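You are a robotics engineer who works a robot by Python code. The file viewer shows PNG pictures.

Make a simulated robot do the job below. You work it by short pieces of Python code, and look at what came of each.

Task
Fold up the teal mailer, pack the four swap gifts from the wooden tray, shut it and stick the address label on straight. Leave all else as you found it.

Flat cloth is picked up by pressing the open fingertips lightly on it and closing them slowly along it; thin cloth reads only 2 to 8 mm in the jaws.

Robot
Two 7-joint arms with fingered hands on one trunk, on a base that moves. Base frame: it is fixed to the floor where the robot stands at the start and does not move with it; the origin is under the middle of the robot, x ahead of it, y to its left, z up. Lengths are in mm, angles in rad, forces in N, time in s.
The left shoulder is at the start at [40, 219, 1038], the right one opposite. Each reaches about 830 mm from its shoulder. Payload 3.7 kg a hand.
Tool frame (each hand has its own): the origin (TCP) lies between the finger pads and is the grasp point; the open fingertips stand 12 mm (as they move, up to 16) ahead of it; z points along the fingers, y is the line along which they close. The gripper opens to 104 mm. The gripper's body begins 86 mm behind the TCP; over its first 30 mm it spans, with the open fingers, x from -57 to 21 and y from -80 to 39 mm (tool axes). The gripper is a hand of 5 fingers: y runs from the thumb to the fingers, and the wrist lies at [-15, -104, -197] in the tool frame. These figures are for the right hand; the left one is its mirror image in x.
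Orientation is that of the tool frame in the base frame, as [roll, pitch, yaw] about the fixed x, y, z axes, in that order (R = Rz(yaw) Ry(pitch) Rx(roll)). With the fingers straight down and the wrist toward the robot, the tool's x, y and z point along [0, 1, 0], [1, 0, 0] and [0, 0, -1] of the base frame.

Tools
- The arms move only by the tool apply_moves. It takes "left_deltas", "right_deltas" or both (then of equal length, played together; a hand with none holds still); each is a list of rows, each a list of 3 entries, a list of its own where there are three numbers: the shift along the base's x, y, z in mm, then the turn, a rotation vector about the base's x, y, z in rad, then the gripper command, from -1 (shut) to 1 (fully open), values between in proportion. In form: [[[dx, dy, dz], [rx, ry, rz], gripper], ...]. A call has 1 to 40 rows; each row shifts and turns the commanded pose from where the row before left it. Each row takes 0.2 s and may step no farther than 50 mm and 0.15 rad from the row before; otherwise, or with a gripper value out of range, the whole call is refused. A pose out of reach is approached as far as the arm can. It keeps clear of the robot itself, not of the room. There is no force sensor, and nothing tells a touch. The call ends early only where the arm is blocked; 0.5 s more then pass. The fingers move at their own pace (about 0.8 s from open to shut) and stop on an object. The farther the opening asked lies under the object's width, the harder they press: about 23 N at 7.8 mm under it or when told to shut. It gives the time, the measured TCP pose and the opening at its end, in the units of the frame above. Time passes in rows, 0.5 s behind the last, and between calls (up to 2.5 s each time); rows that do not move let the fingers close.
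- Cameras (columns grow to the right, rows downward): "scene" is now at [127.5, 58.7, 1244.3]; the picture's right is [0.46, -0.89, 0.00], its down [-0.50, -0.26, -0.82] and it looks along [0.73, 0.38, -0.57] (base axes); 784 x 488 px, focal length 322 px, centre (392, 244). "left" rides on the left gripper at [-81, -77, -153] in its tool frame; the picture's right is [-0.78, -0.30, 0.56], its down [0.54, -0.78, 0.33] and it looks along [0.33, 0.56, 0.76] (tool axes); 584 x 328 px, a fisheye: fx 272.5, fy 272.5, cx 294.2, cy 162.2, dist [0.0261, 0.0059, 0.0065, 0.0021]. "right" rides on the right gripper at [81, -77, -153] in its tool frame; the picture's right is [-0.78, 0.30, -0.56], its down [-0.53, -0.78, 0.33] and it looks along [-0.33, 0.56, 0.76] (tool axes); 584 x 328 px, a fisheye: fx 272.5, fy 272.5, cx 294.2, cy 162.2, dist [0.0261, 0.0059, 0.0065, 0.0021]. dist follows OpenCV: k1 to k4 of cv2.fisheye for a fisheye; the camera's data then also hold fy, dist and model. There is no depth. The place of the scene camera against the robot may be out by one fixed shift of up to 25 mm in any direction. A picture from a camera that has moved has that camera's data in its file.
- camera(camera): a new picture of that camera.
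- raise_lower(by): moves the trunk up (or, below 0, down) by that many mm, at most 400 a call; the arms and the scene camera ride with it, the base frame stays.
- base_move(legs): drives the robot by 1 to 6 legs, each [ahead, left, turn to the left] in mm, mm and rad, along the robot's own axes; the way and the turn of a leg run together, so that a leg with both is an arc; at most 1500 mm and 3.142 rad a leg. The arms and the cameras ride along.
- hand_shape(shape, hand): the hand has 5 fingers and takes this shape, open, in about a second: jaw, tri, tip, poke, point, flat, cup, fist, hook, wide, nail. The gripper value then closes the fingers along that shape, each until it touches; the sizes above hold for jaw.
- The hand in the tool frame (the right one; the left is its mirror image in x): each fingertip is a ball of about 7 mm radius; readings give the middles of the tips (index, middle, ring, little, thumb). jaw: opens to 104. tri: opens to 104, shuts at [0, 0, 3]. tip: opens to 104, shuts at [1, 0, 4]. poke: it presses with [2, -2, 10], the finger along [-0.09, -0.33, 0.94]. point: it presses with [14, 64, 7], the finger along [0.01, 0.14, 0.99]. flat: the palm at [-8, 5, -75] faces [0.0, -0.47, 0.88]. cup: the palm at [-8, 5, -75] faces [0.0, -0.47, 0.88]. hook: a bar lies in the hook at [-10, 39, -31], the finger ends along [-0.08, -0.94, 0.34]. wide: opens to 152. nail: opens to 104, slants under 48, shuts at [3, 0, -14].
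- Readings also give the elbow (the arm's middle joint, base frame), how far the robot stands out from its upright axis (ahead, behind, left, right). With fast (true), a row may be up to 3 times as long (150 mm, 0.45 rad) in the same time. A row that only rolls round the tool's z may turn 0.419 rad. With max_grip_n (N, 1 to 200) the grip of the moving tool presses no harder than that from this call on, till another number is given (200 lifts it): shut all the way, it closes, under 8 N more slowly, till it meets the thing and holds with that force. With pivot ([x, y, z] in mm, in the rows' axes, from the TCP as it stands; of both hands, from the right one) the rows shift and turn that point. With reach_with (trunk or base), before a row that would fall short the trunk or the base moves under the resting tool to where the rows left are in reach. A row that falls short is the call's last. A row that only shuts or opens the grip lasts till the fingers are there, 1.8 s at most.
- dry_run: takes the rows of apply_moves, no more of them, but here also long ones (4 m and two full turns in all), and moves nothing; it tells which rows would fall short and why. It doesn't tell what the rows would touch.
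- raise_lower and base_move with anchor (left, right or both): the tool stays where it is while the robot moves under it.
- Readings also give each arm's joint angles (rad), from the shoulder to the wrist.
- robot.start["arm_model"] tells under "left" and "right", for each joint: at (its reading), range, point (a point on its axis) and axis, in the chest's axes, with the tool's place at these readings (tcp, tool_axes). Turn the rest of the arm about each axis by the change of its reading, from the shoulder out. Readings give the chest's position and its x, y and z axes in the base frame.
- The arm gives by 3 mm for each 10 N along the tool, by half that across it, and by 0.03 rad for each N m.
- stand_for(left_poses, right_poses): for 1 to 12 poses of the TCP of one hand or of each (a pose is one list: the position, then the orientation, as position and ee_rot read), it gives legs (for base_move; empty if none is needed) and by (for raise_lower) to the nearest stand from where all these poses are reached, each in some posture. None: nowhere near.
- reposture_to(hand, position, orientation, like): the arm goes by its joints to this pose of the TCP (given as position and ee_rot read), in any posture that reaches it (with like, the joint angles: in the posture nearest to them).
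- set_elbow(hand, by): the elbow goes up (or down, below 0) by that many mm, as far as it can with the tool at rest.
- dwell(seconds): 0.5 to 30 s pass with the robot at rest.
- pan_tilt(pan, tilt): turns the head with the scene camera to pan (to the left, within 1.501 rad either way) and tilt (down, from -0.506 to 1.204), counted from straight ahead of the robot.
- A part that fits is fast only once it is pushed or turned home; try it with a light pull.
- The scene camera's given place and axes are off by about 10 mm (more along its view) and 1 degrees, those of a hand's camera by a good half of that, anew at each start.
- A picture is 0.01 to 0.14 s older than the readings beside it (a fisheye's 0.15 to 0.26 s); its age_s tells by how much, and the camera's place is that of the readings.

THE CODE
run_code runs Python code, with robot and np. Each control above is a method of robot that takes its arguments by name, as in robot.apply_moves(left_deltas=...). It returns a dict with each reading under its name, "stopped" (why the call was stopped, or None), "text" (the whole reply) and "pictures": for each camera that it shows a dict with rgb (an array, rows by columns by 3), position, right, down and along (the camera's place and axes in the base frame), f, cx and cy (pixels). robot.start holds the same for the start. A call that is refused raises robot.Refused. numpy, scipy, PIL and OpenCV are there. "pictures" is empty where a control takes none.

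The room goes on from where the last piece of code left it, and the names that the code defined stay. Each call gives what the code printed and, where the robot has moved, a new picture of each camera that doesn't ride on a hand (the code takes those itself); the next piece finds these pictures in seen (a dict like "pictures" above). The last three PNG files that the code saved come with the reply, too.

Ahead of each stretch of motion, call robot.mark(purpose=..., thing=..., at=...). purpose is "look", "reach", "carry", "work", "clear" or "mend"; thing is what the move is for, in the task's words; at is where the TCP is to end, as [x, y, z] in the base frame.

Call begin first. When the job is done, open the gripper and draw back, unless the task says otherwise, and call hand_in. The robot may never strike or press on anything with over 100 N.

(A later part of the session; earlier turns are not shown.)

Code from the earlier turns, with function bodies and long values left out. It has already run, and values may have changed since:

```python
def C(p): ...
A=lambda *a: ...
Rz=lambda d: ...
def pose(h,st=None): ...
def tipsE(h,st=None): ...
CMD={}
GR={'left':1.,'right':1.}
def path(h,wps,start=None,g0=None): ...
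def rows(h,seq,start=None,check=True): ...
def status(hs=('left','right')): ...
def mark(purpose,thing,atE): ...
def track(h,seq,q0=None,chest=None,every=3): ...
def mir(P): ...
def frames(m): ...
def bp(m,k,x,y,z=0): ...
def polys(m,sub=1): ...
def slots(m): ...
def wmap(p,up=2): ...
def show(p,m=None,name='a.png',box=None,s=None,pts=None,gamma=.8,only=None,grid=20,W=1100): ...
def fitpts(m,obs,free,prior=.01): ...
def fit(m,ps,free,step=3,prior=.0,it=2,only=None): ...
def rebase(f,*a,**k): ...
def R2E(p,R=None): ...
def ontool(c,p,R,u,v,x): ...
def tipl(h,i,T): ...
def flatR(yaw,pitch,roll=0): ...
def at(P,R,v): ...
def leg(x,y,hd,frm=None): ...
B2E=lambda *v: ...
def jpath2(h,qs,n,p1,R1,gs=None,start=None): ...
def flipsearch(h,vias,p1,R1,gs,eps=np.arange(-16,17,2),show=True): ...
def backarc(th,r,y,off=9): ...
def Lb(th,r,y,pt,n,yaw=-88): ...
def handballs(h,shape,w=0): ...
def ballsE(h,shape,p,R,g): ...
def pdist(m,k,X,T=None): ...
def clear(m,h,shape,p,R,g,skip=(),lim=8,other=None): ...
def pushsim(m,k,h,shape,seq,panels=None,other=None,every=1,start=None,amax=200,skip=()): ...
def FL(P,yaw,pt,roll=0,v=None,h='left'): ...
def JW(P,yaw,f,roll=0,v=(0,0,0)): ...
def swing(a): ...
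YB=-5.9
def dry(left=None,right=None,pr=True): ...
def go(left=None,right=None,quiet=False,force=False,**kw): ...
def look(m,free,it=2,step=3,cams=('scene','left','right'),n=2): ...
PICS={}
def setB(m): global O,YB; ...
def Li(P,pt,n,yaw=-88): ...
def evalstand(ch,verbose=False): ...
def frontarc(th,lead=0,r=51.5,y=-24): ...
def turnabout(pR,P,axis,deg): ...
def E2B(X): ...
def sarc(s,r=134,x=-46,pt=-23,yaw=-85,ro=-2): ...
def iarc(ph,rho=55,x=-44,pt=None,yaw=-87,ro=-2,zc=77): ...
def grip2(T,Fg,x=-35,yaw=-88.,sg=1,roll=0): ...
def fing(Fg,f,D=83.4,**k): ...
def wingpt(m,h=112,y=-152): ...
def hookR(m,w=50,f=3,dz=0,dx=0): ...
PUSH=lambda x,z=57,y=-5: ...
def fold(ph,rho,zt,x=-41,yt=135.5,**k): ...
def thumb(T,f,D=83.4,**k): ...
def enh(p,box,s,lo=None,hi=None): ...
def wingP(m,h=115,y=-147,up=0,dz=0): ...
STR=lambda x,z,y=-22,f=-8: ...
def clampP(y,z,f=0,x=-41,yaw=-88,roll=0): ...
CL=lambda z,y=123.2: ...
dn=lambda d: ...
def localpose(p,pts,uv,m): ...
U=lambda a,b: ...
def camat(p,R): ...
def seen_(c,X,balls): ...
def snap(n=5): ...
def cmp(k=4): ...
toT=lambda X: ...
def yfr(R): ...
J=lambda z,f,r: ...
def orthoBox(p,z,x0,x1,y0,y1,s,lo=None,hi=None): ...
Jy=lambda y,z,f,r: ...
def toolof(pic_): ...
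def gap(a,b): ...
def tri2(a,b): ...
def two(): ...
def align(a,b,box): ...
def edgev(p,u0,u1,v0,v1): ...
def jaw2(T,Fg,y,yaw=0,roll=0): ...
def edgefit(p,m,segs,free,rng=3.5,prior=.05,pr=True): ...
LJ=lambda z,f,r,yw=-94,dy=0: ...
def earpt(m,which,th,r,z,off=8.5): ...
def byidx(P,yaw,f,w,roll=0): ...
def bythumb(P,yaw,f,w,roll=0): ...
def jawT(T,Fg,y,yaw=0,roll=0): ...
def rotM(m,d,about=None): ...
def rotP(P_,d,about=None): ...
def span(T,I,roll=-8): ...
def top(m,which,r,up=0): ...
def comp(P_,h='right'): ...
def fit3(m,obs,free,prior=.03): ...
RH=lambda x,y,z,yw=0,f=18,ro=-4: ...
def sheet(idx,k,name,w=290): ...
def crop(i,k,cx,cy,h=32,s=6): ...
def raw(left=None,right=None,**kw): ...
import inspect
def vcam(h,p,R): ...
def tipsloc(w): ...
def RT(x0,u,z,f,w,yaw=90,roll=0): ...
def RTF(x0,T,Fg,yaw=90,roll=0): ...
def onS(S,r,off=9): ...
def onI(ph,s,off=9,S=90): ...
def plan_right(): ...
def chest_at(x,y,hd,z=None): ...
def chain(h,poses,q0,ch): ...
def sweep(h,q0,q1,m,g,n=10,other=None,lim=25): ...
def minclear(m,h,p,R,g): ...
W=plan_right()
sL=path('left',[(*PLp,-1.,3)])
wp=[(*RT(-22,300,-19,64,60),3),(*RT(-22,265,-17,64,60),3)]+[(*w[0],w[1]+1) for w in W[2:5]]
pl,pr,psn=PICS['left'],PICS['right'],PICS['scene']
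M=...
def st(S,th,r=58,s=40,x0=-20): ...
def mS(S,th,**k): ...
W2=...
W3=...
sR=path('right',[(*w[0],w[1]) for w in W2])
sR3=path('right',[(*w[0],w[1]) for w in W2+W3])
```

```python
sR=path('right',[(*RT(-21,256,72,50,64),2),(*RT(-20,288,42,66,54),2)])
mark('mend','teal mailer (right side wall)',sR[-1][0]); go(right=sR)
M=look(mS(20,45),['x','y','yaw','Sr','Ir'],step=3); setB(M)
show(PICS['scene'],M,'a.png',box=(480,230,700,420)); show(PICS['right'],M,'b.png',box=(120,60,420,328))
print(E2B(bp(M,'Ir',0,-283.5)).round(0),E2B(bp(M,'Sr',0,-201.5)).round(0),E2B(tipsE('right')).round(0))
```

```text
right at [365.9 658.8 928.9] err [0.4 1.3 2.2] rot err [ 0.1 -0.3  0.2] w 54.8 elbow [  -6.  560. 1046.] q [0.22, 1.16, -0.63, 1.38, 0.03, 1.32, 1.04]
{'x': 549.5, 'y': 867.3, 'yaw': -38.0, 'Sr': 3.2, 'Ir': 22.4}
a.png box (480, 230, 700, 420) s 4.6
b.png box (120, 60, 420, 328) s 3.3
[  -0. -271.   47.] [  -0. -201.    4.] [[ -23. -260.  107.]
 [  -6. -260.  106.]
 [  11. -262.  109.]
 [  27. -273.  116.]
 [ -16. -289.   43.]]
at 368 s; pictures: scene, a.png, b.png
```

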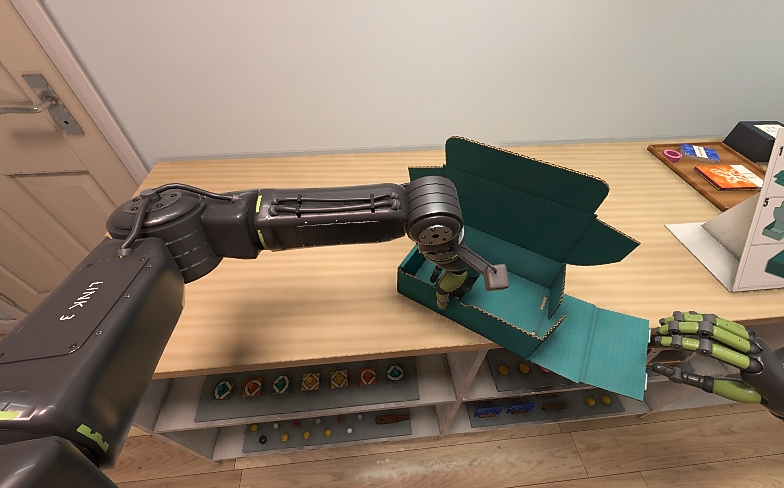

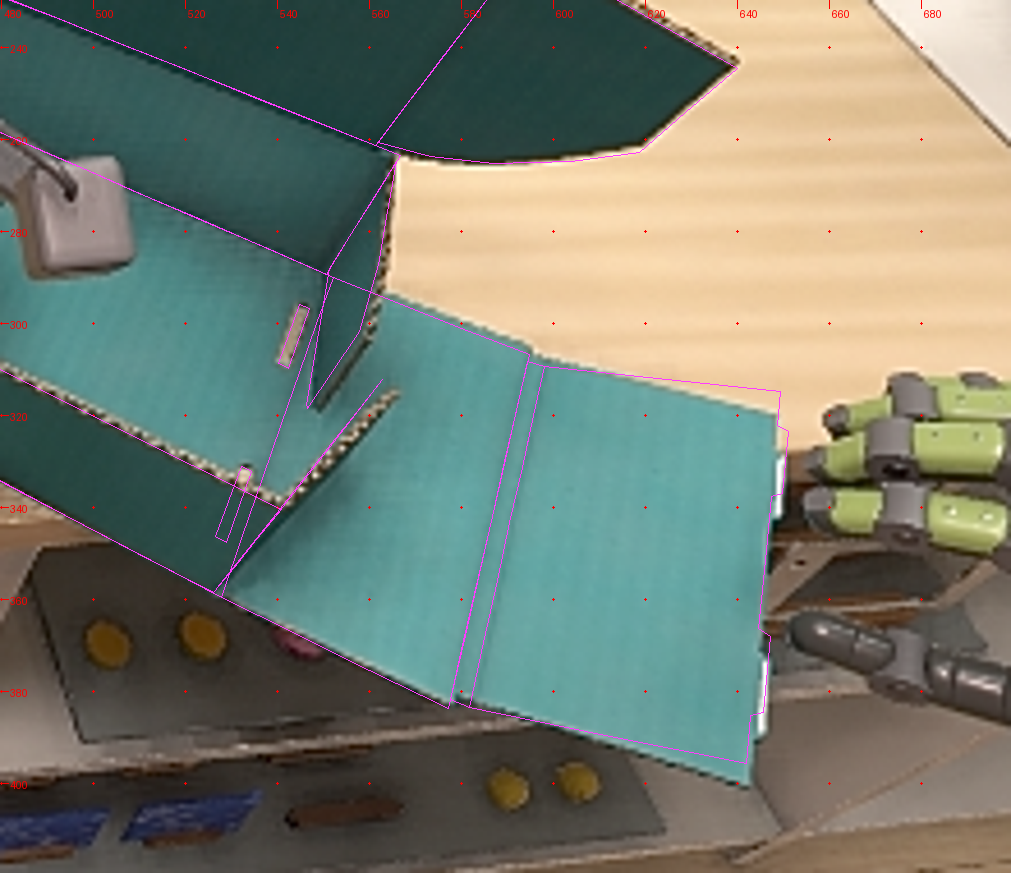

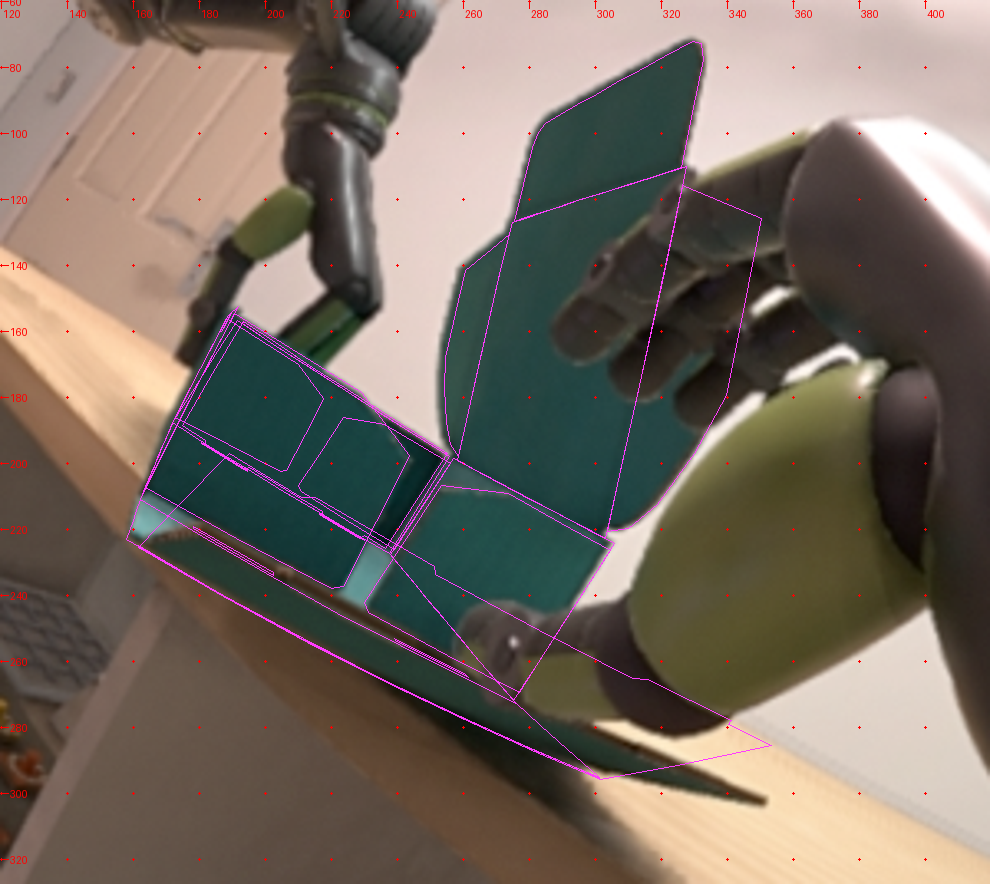

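```python
M.update(Pr=7,Ir=15)
W2=[(RTF(-20,(306,8),(295,52)),2,(3,25)),(RTF(-20,(299,-18),(291,18)),2,(3,25)),(RTF(-20,(259,-22),(252,17)),2,(5,33)),(RTF(-20,(228,-14),(224,36)),2,(8,60)),
    (RTF(-20,(203,-7),(201,52)),2,(10,100)),(st(18,114,s=40),2,(18,114)),(st(24,120,s=38),2,(24,120))]
for (p,R,g),n,(S,th) in W2:
    m=mS(S,th)
    print((S,th),'f %.0f w %.0f'%(yfr(R)[1],(g+1)*52),clear(m,'right','jaw',p,R,g,other=('left','jaw',*CMD['left'],-1),lim=12))
sR=path('right',[(*w[0],w[1]) for w in W2]); rows('right',sR)
p0,R0=CMD['left']; sL=path('left',[(p0+A(0,0,-2.5),R0,-1.,3)])
mark('work','teal mailer (right side wall)',sR[-1][0]); go(left=sL,right=sR)
M=look(mS(23,120),['x','y','yaw','Sr','Ir','roll'],step=2); setB(M)
show(PICS['scene'],M,'a.png',box=(480,220,680,400)); show(PICS['right'],M,'b.png',box=(120,40,420,328)); show(PICS['left'],M,'c.png',box=(150,0,480,328))
print(E2B(bp(M,'Ir',0,-283.5)).round(0),E2B(bp(M,'Sr',0,-201.5)).round(0),E2B(tipsE('right')).round(0))
```

```text
(3, 25) f 76 w 30 []
(3, 25) f 78 w 22 []
(5, 33) f 80 w 25 ['Ir-middle 3']
(8, 60) f 85 w 35 ['Ir-middle -6']
(10, 100) f 88 w 44 ['Sr-thumb 12', 'Pr-thumb 12', 'Ir-index -8']
(18, 114) f 81 w 45 ['Sr-thumb 0', 'Pr-thumb 10', 'Ir-index -1']
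(24, 120) f 86 w 43 ['Sr-thumb 0', 'Pr-thumb 11', 'Ir-index -1']
left at [503.  940.1 897.5] err [1.5 0.1 4.3] rot err [-0.4 -0.7  0.6] w 3.3 elbow [ 482. 1286. 1110.] q [1.35, 0.44, -1.48, 1.75, 1.16, -1.29, 0.58]
right at [418.2 732.7 895.2] err [ 0.3  1.5 -0.8] rot err [-0.  -0.1 -0.1] w 42.5 elbow [ 69. 641. 928.] q [0.31, 0.65, -0.64, 1.02, 0.09, 1.6, 0.91]
{'x': 551.2, 'y': 867.9, 'yaw': -37.9, 'Sr': 22.8, 'Ir': 63.0, 'roll': -0.2}
a.png box (480, 220, 680, 400) s 4.9
b.png box (120, 40, 420, 328) s 3.1
c.png box (150, 0, 480, 328) s 2.7
[  -0. -165.  103.] [   0. -196.   30.] [[ -27. -186.   70.]
 [ -11. -187.   73.]
 [   6. -191.   69.]
 [  21. -202.   70.]
 [ -22. -183.   16.]]
at 371 s; pictures: scene, a.png, b.png, c.png
```

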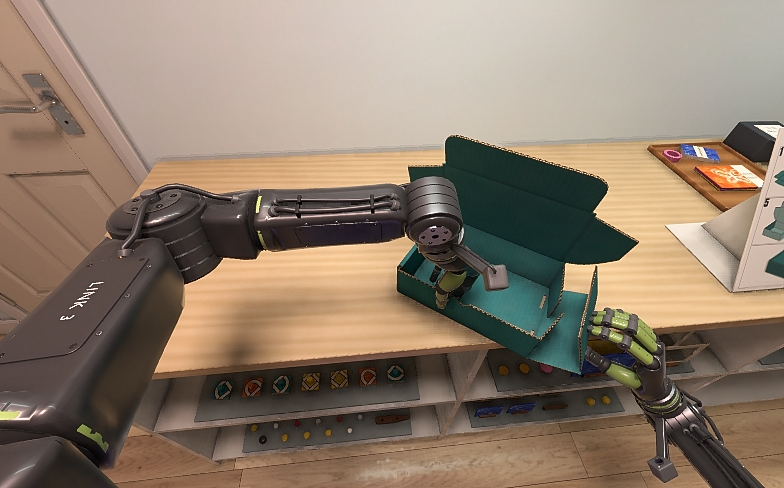

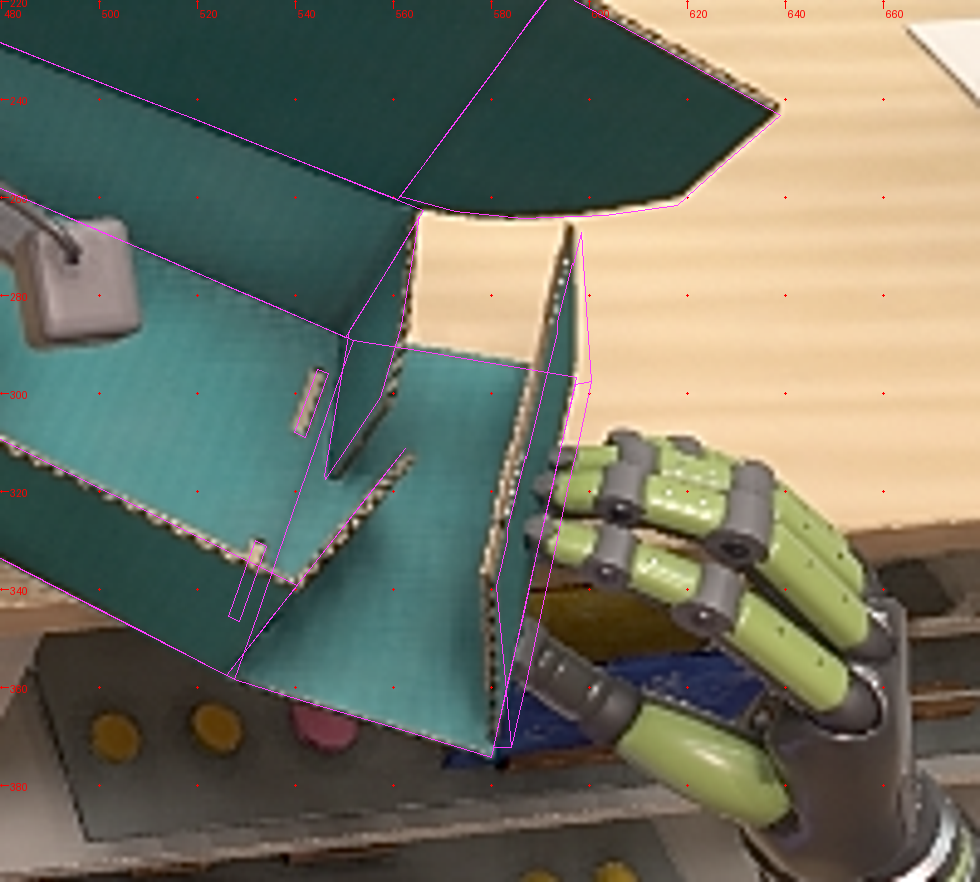

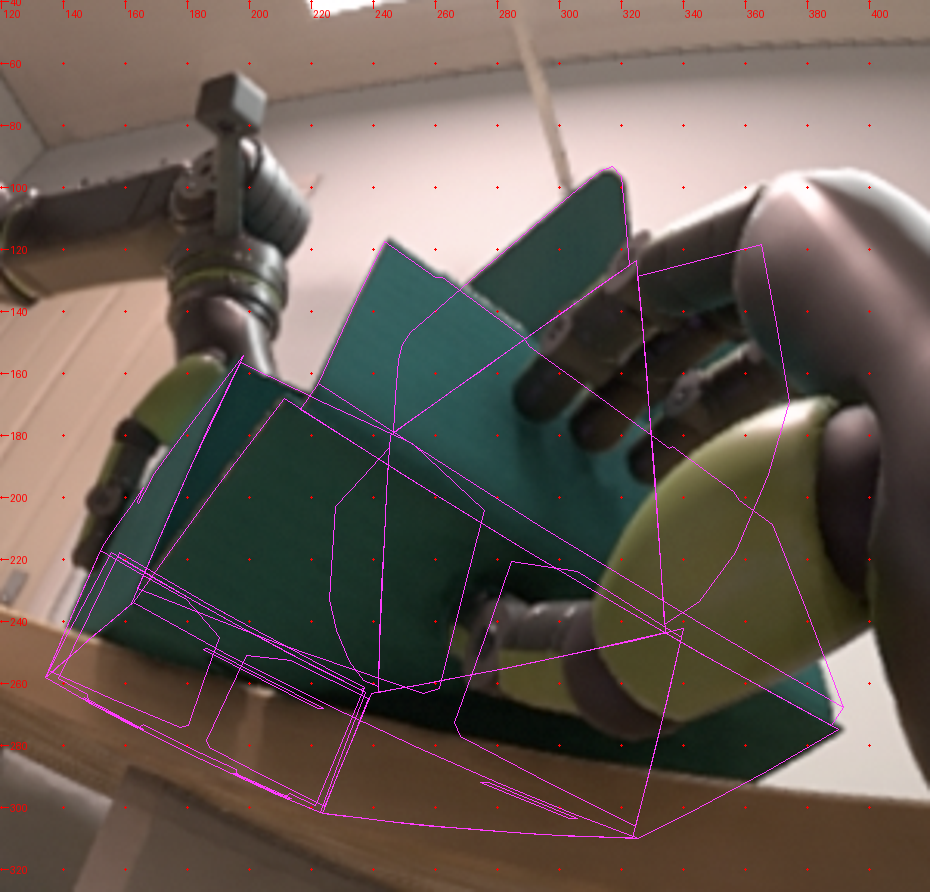

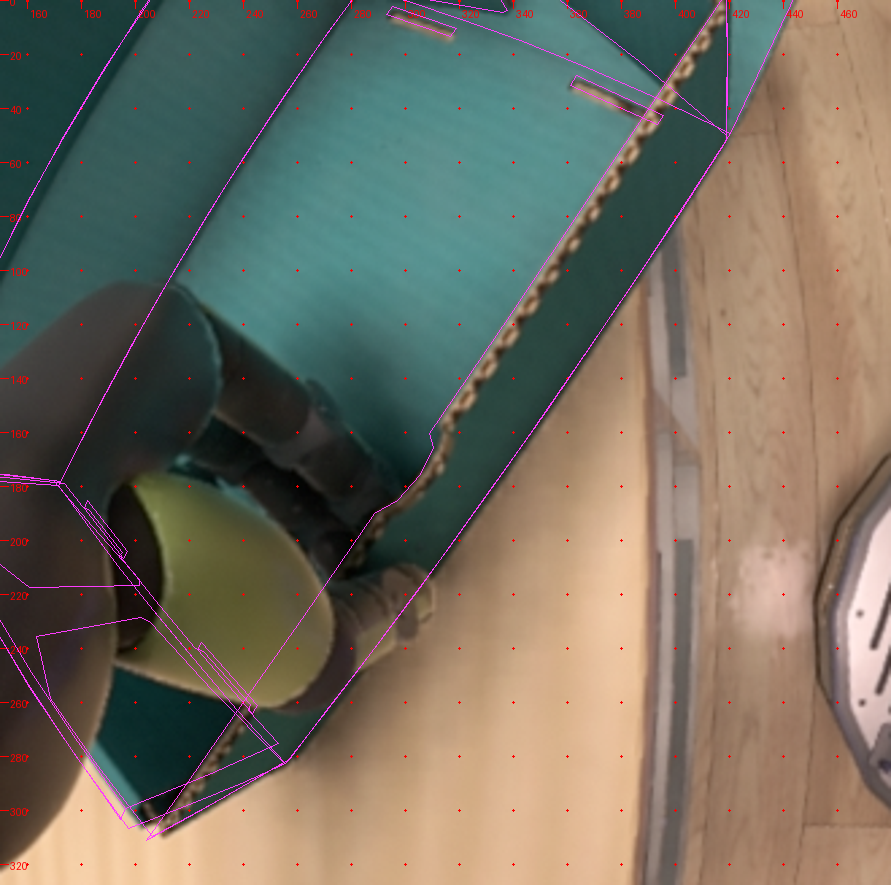

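```python
M['roll']=0
W3=[(st(22,129,s=38),2,(22,129)),(st(23,136,s=38),2,(23,136)),(st(29,142),2,(29,142)),(st(38,151,s=42),3,(38,151)),(st(50,157,s=44),2,(50,157))]
sR=path('right',[(*w[0],w[1]) for w in W3]); rows('right',sR)
mark('work','teal mailer (right side wall)',sR[-1][0]); go(right=sR); status(['left'])
M=look(mS(50,157,eFr=84,eBr=87),['x','y','yaw','Sr','Ir','Lid'],step=2); setB(M)
show(PICS['scene'],M,'a.png',box=(480,200,680,400)); show(PICS['right'],M,'b.png',box=(120,40,420,328)); show(PICS['left'],M,'c.png',box=(150,0,480,328))
print(E2B(bp(M,'Ir',0,-283.5)).round(0),E2B(bp(M,'Sr',0,-201.5)).round(0),E2B(tipsE('right')).round(0))
```

```text
right at [438.8 757.  916.8] err [-0.2  0.7 -0.8] rot err [ 0.2 -0.  -0.3] w 46.8 elbow [  32.  567. 1019.] q [0.4, 1.04, -0.77, 1.61, -0.17, 0.87, 1.16]
left at [502.7 938.5 896.9] err [ 1.2 -1.5  3.7] rot err [-0.5 -0.5  0.3] w 3.3 elbow [ 482. 1286. 1110.] q [1.35, 0.44, -1.48, 1.75, 1.17, -1.29, 0.58]
{'x': 553.3, 'y': 869.0, 'yaw': -37.4, 'Sr': 53.2, 'Ir': 70.4, 'Lid': 20.8}
a.png box (480, 200, 680, 400) s 4.4
b.png box (120, 40, 420, 328) s 3.1
c.png box (150, 0, 480, 328) s 2.7
[   0. -102.   96.] [   0. -171.   60.] [[ -29. -141.   86.]
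 [ -12. -140.   88.]
 [   5. -146.   87.]
 [  20. -154.   95.]
 [ -22. -175.   34.]]
at 374 s; pictures: scene, a.png, b.png, c.png
```

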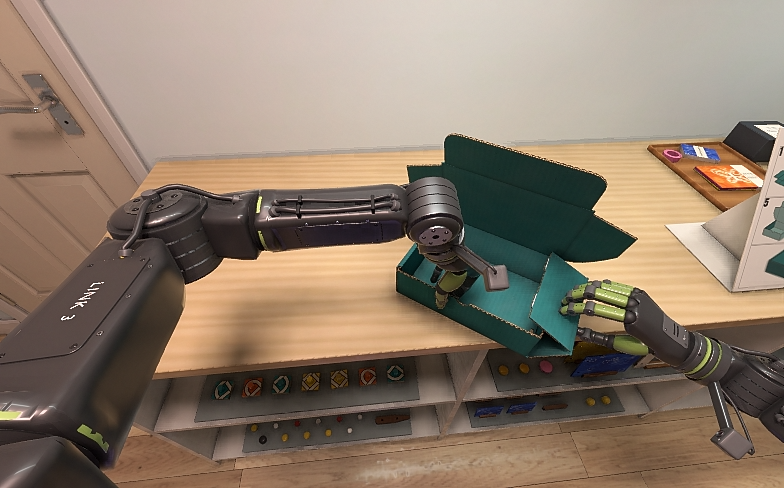

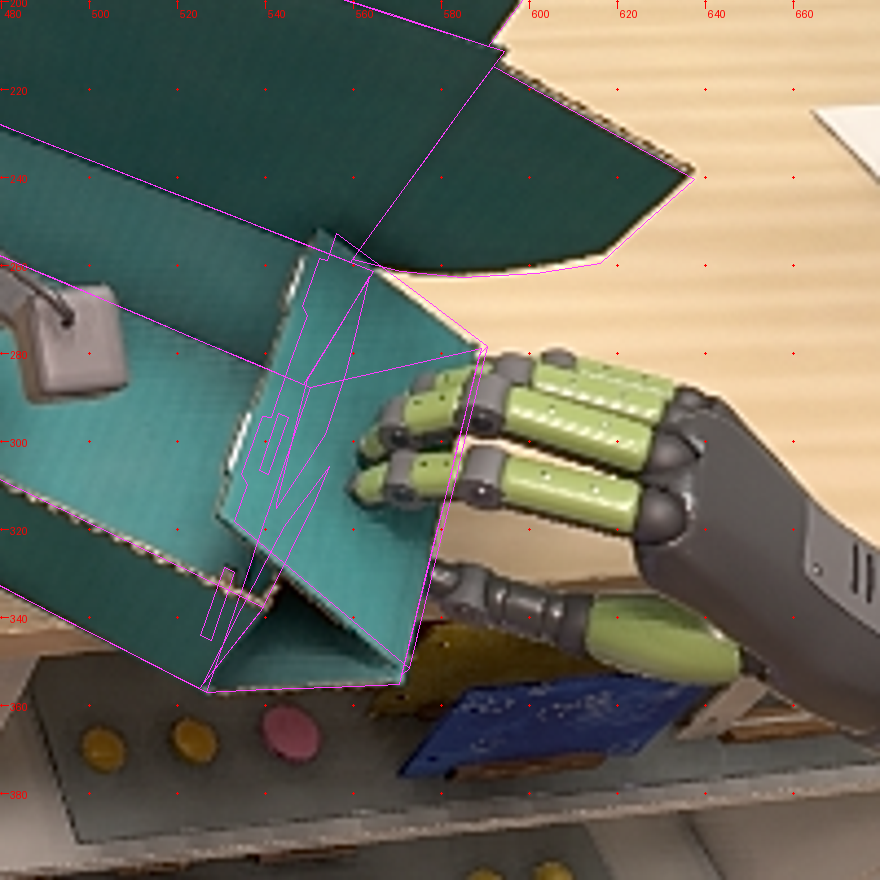

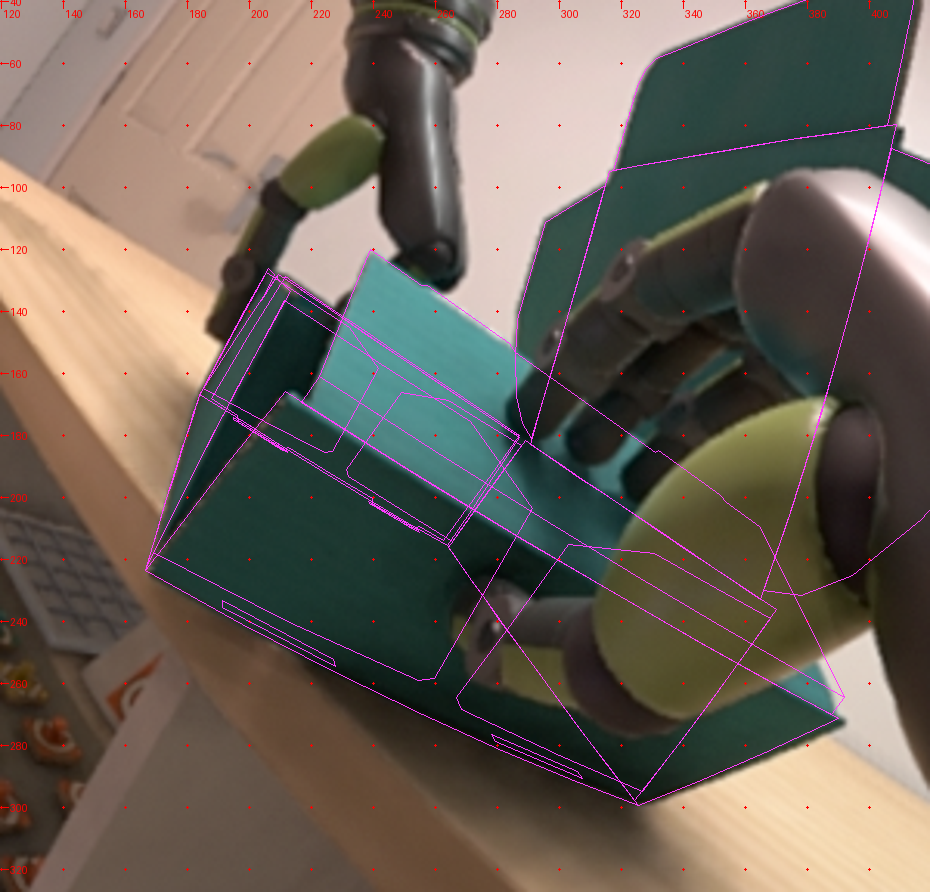

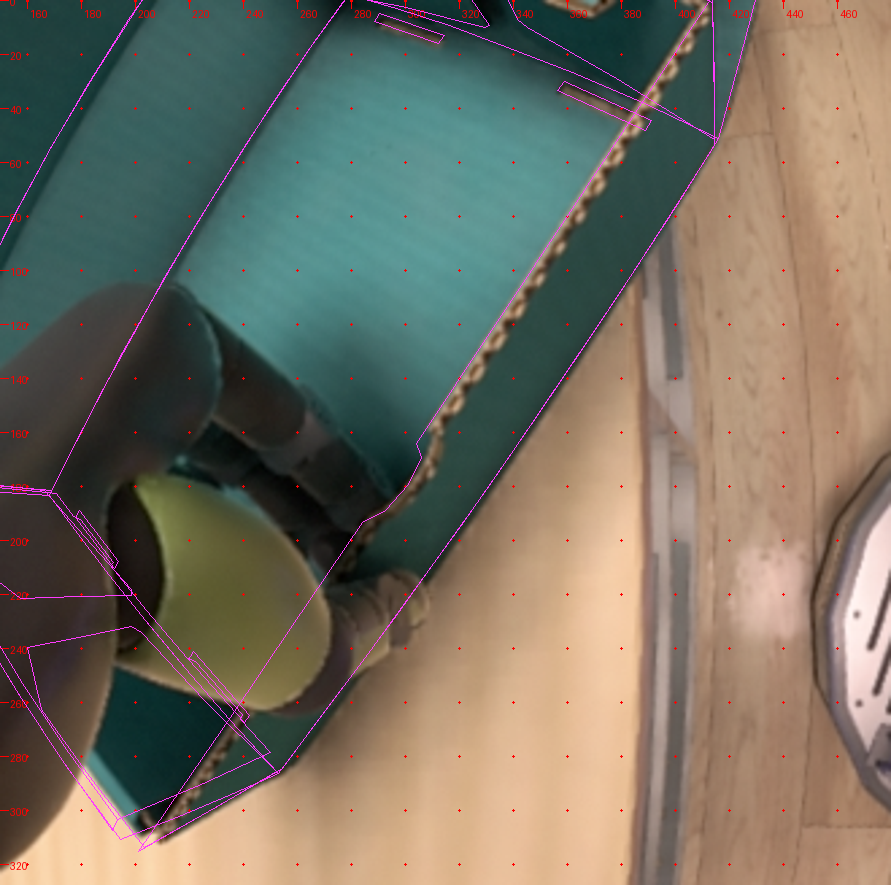

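```python
pl,pr,psn=PICS['left'],PICS['right'],PICS['scene']
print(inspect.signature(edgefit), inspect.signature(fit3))
print(E2B(tipsE('left')).round(1))
show(psn,M,'a.png',box=(385,250,555,365),only=['F','base','B']); 
show(pr,M,'b.png',box=(160,110,260,230),only=['F','base','eFr','Sl']);
show(pl,dict(M,F=83.5),'c.png',box=(180,0,440,328),only=['F','base'])
```

```text
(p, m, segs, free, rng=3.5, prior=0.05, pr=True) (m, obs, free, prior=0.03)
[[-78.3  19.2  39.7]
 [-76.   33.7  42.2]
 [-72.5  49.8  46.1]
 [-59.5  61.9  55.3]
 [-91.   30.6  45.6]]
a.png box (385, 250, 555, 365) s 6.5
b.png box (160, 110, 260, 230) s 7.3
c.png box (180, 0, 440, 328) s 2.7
at 374 s; pictures: a.png, b.png, c.png
```

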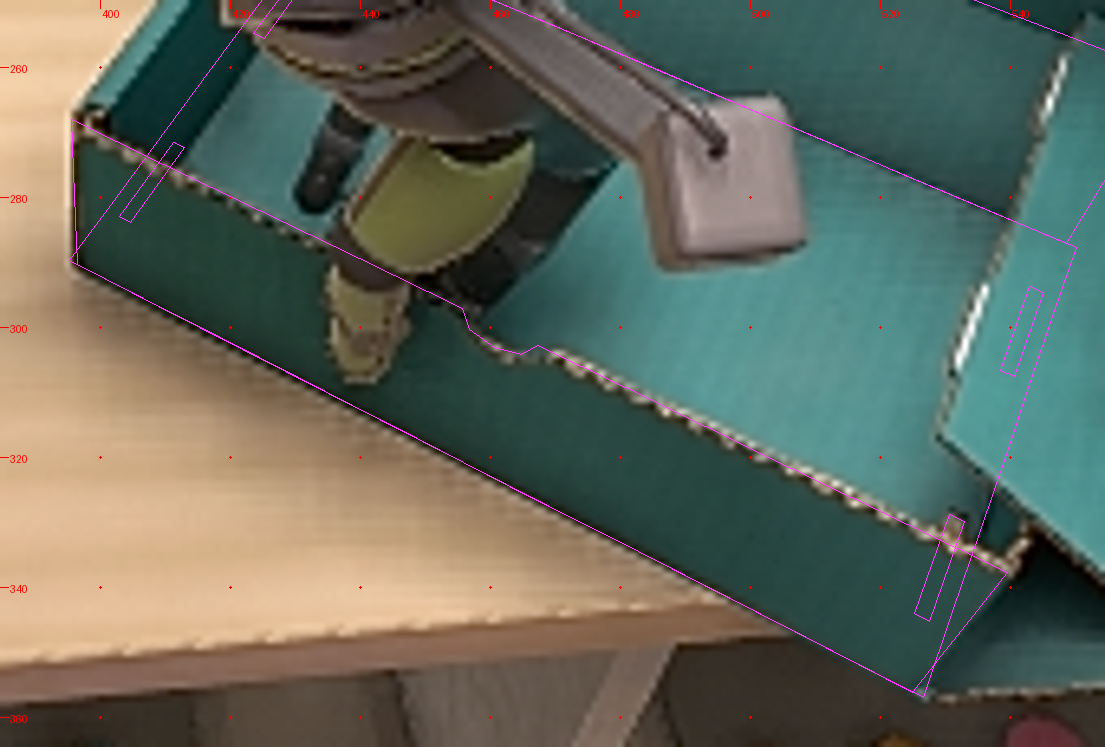

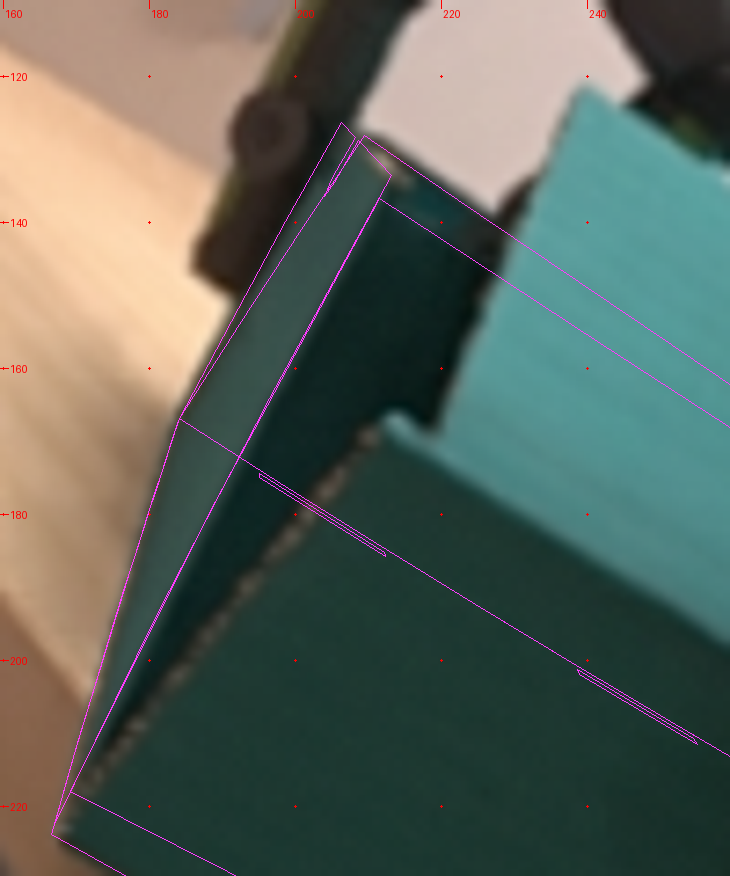

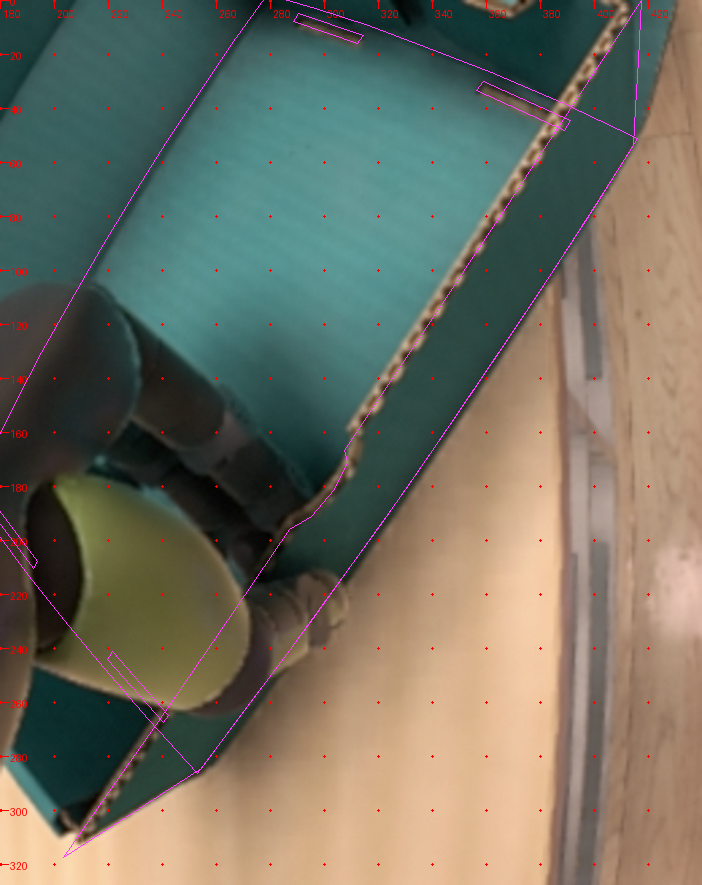

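```python
W4=[(st(64,163,s=45),2,(64,163)),(st(77,171,s=46),2,(77,171)),(st(88,184,56,47),2,(88,184)),(st(90,210,50,47,x0=-18),3,(90,210))]
sR=path('right',[(*w[0],w[1]) for w in W4]); rows('right',sR)
p0,R0=CMD['left']; sL=path('left',[(p0+Rz(YB)@A(4.5,0,0),R0,-1.,5)])
mark('work','teal mailer (right side wall)',sR[-1][0]); go(left=sL,right=sR)
M=look(mS(89,210,eFr=90,eBr=90,F=89.5),['x','y','yaw','Sr','Lid'],step=2); setB(M)
show(PICS['scene'],M,'a.png',box=(385,200,620,380)); show(PICS['right'],M,'b.png',box=(120,40,420,328)); show(PICS['left'],M,'c.png',box=(150,0,480,328))
print(E2B(tipsE('right')).round(0))
```

```text
left at [506.4 937.9 895.3] err [1.3 0.6 2.1] rot err [-0.2 -0.4  0.4] w 3.2 elbow [ 483. 1283. 1114.] q [1.36, 0.43, -1.49, 1.73, 1.18, -1.27, 0.57]
right at [473.3 793.7 914.1] err [-0.7 -1.2  1.9] rot err [-0.1  0.2  0. ] w 45.3 elbow [ 132.  544. 1124.] q [1.31, 1.0, -1.53, 1.81, -1.22, 0.66, 2.44]
{'x': 553.1, 'y': 867.1, 'yaw': -36.8, 'Sr': 91.4, 'Lid': 21.3}
a.png box (385, 200, 620, 380) s 4.7
b.png box (120, 40, 420, 328) s 3.1
c.png box (150, 0, 480, 328) s 2.7
[[ -26.  -77.   65.]
 [  -8.  -77.   66.]
 [   8.  -80.   68.]
 [  22.  -83.   82.]
 [ -21. -134.   52.]]
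at 377 s; pictures: scene, a.png, b.png, c.png
```

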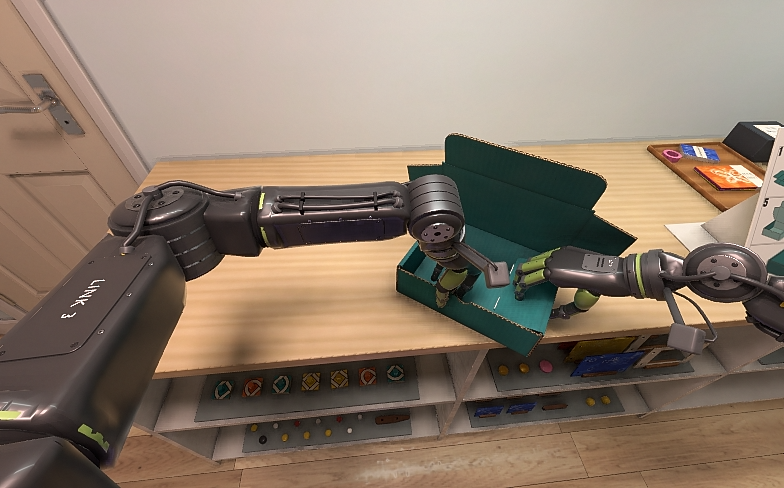

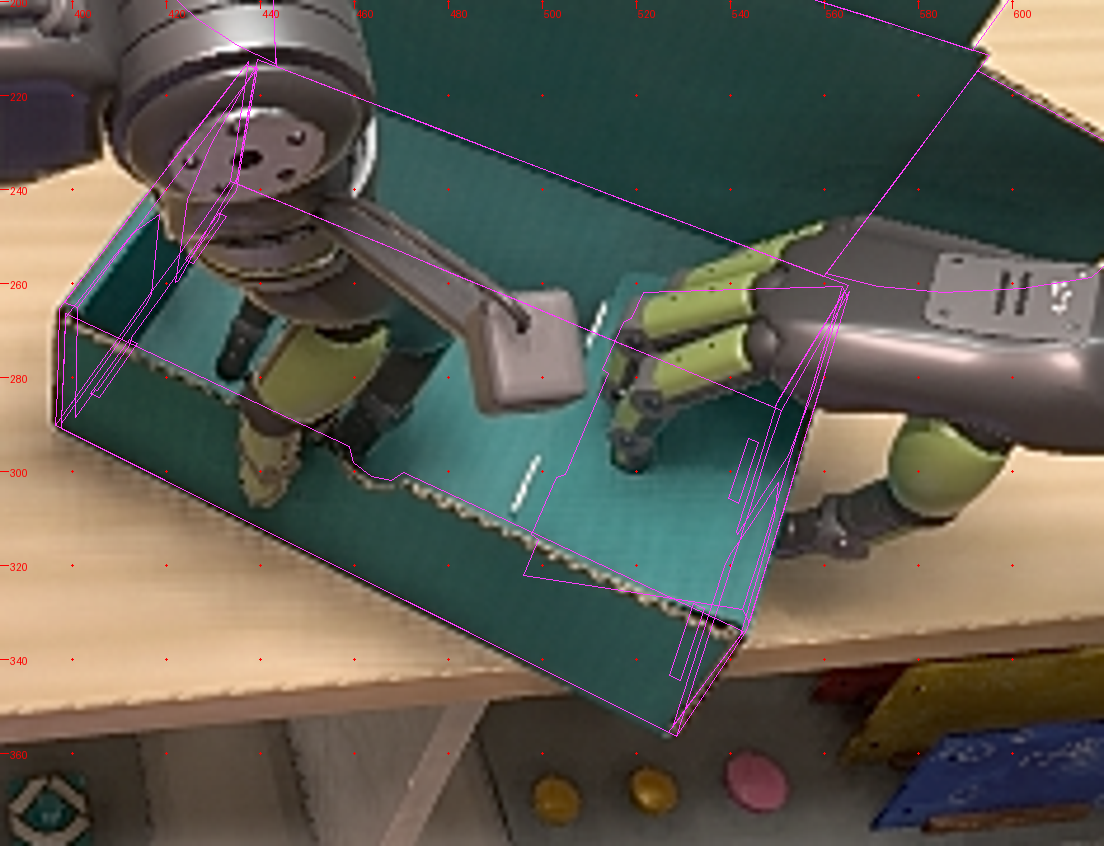

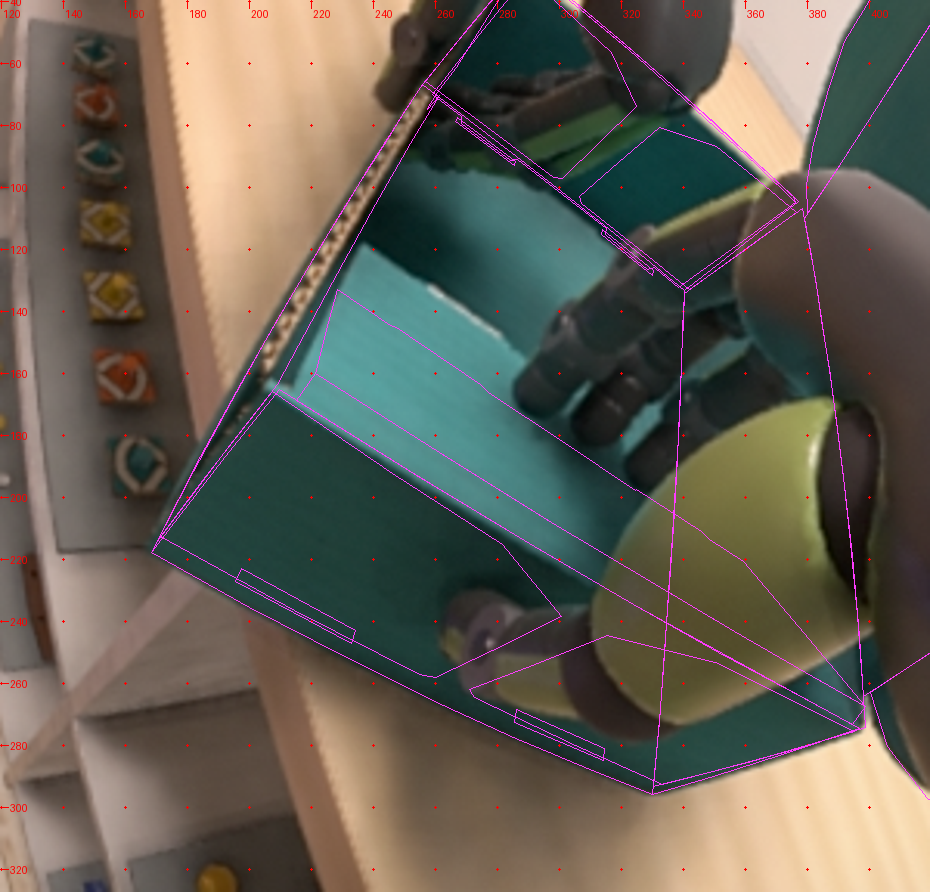

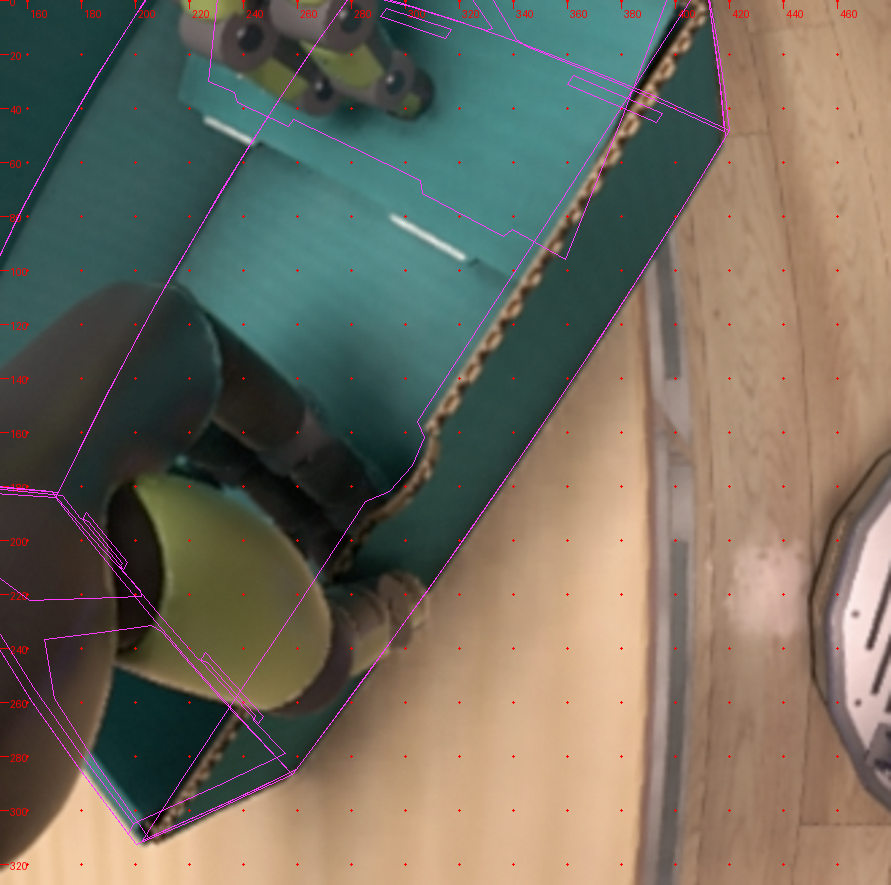

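```python
pl,pr,psn=PICS['left'],PICS['right'],PICS['scene']
M.update(Sr=90.5,F=88)
obs=[(pl,'Ir',-57,-284,321,96),(pl,'Ir',-29,-284,294.5,80),(pl,'Ir',57,-284,226,44),(psn,'Ir',-57,-284,493.5,308.5),(psn,'Ir',-29,-284,499,296.5),(psn,'Ir',57,-284,513,264),(pr,'Ir',-75.5,-281,236,117.5),(pr,'Ir',-57,-284,258,132)]
M=fitpts(M,obs,['Pr','Ir'])
print(E2B(bp(M,'Ir',0,-283.5)).round(1),E2B(bp(M,'Ir',0,-208.5)).round(1),clear(M,'right','jaw',*pose('right'),GR['right']))
show(pr,M,'b.png',box=(150,80,330,250),only=['Sr','Pr','Ir','F'])
```

```text
{'Pr': 107.5, 'Ir': 0.7} res [ 3.1 -3.4 -0.8 -4.3 -0.6 -3.5  0.8 -0.7  0.7 -0.8  1.3 -1.2  1.8  2.1 -1.  -0.5]
[  0. -48.  49.] [  -0. -119.   73.] ['eFr-thumb 3', 'Sr-thumb 1', 'Ir-middle -3']
b.png box (150, 80, 330, 250) s 5.2
at 377 s; pictures: b.png
```

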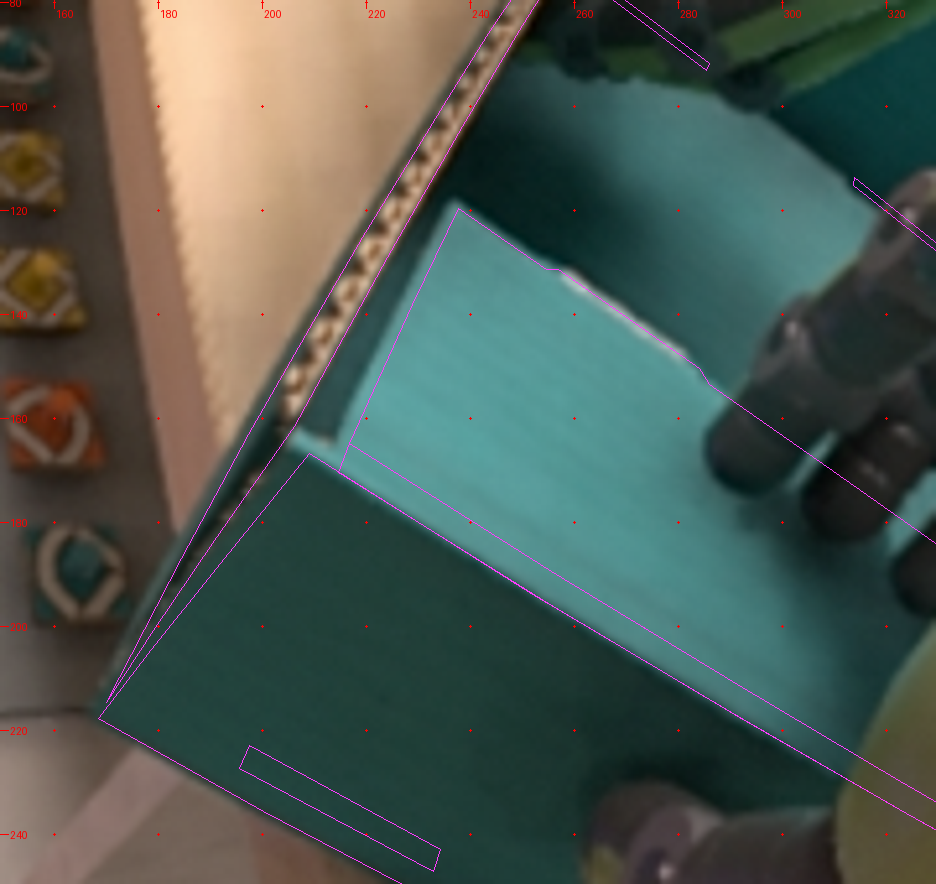

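```python
W5=[(RTF(-18,(135,47),(79,53)),2),(RTF(-18,(135,40),(86,41)),2),(RTF(-18,(135,33),(98,30)),3)]
for (p,R,g),n in W5: print('f %.0f w %.0f'%(yfr(R)[1],(g+1)*52),clear(dict(M,Pr=120,Ir=40),'right','jaw',p,R,g,other=('left','jaw',*CMD['left'],-1),lim=6))
sR=path('right',[(*w[0],w[1]) for w in W5]); rows('right',sR); track('right',sR,every=4)
p0,R0=CMD['left']; sL=path('left',[(p0+Rz(YB)@A(1.5,0,0),R0,-1.,3)])
mark('work','teal mailer (right inner wall)',sR[-1][0]); go(left=sL,right=sR)
M=look(dict(M,Pr=120,Ir=40,F=89),['x','y','yaw','Lid'],step=2); setB(M)
show(PICS['scene'],M,'a.png',box=(470,230,600,370),only=['base','Sr','Ir','Pr']); show(PICS['right'],None,'b.png',box=(150,80,380,300)); show(PICS['left'],M,'c.png',box=(200,0,440,150),only=['base','Ir','Pr'])
print(E2B(tipsE('right')).round(0))
```

```text
f 6 w 41 ['eFr-thumb 3', 'Sr-thumb 1']
f 1 w 34 ['eFr-thumb 3', 'Sr-thumb 1']
f -5 w 22 ['eFr-thumb 3', 'Sr-thumb 0', 'Ir-middle -3']
3 [472. 789. 895.] elb [ 166.  554. 1138.] wr [ 420.  693. 1091.] q [1.43, 0.89, -1.64, 1.76, -1.39, 0.8, 2.64] margin 0.36 j7 
6 [469. 785. 886.] elb [ 179.  559. 1143.] wr [ 428.  705. 1091.] q [1.46, 0.85, -1.68, 1.75, -1.45, 0.87, 2.71] margin 0.29 j7 
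left at [506.3 937.  896.5] err [-0.   0.6  3.3] rot err [-0.3 -0.3  0.4] w 2.3 elbow [ 482. 1279. 1113.] q [1.37, 0.43, -1.49, 1.72, 1.18, -1.28, 0.57]
right at [470.3 785.8 889.4] err [1.3 1.1 2.9] rot err [-0.2 -0.2 -0.4] w 31.0 elbow [ 176.  561. 1145.] q [1.46, 0.86, -1.67, 1.75, -1.46, 0.88, 2.72]
{'x': 551.6, 'y': 864.9, 'yaw': -37.1, 'Lid': 21.1}
a.png box (470, 230, 600, 370) s 6.3
b.png box (150, 80, 380, 300) s 4.0
c.png box (200, 0, 440, 150) s 4.6
[[ -23.  -90.   33.]
 [  -6.  -89.   32.]
 [  11.  -89.   36.]
 [  26.  -89.   48.]
 [ -18. -132.   37.]]
at 379 s; pictures: scene, a.png, b.png, c.png
```

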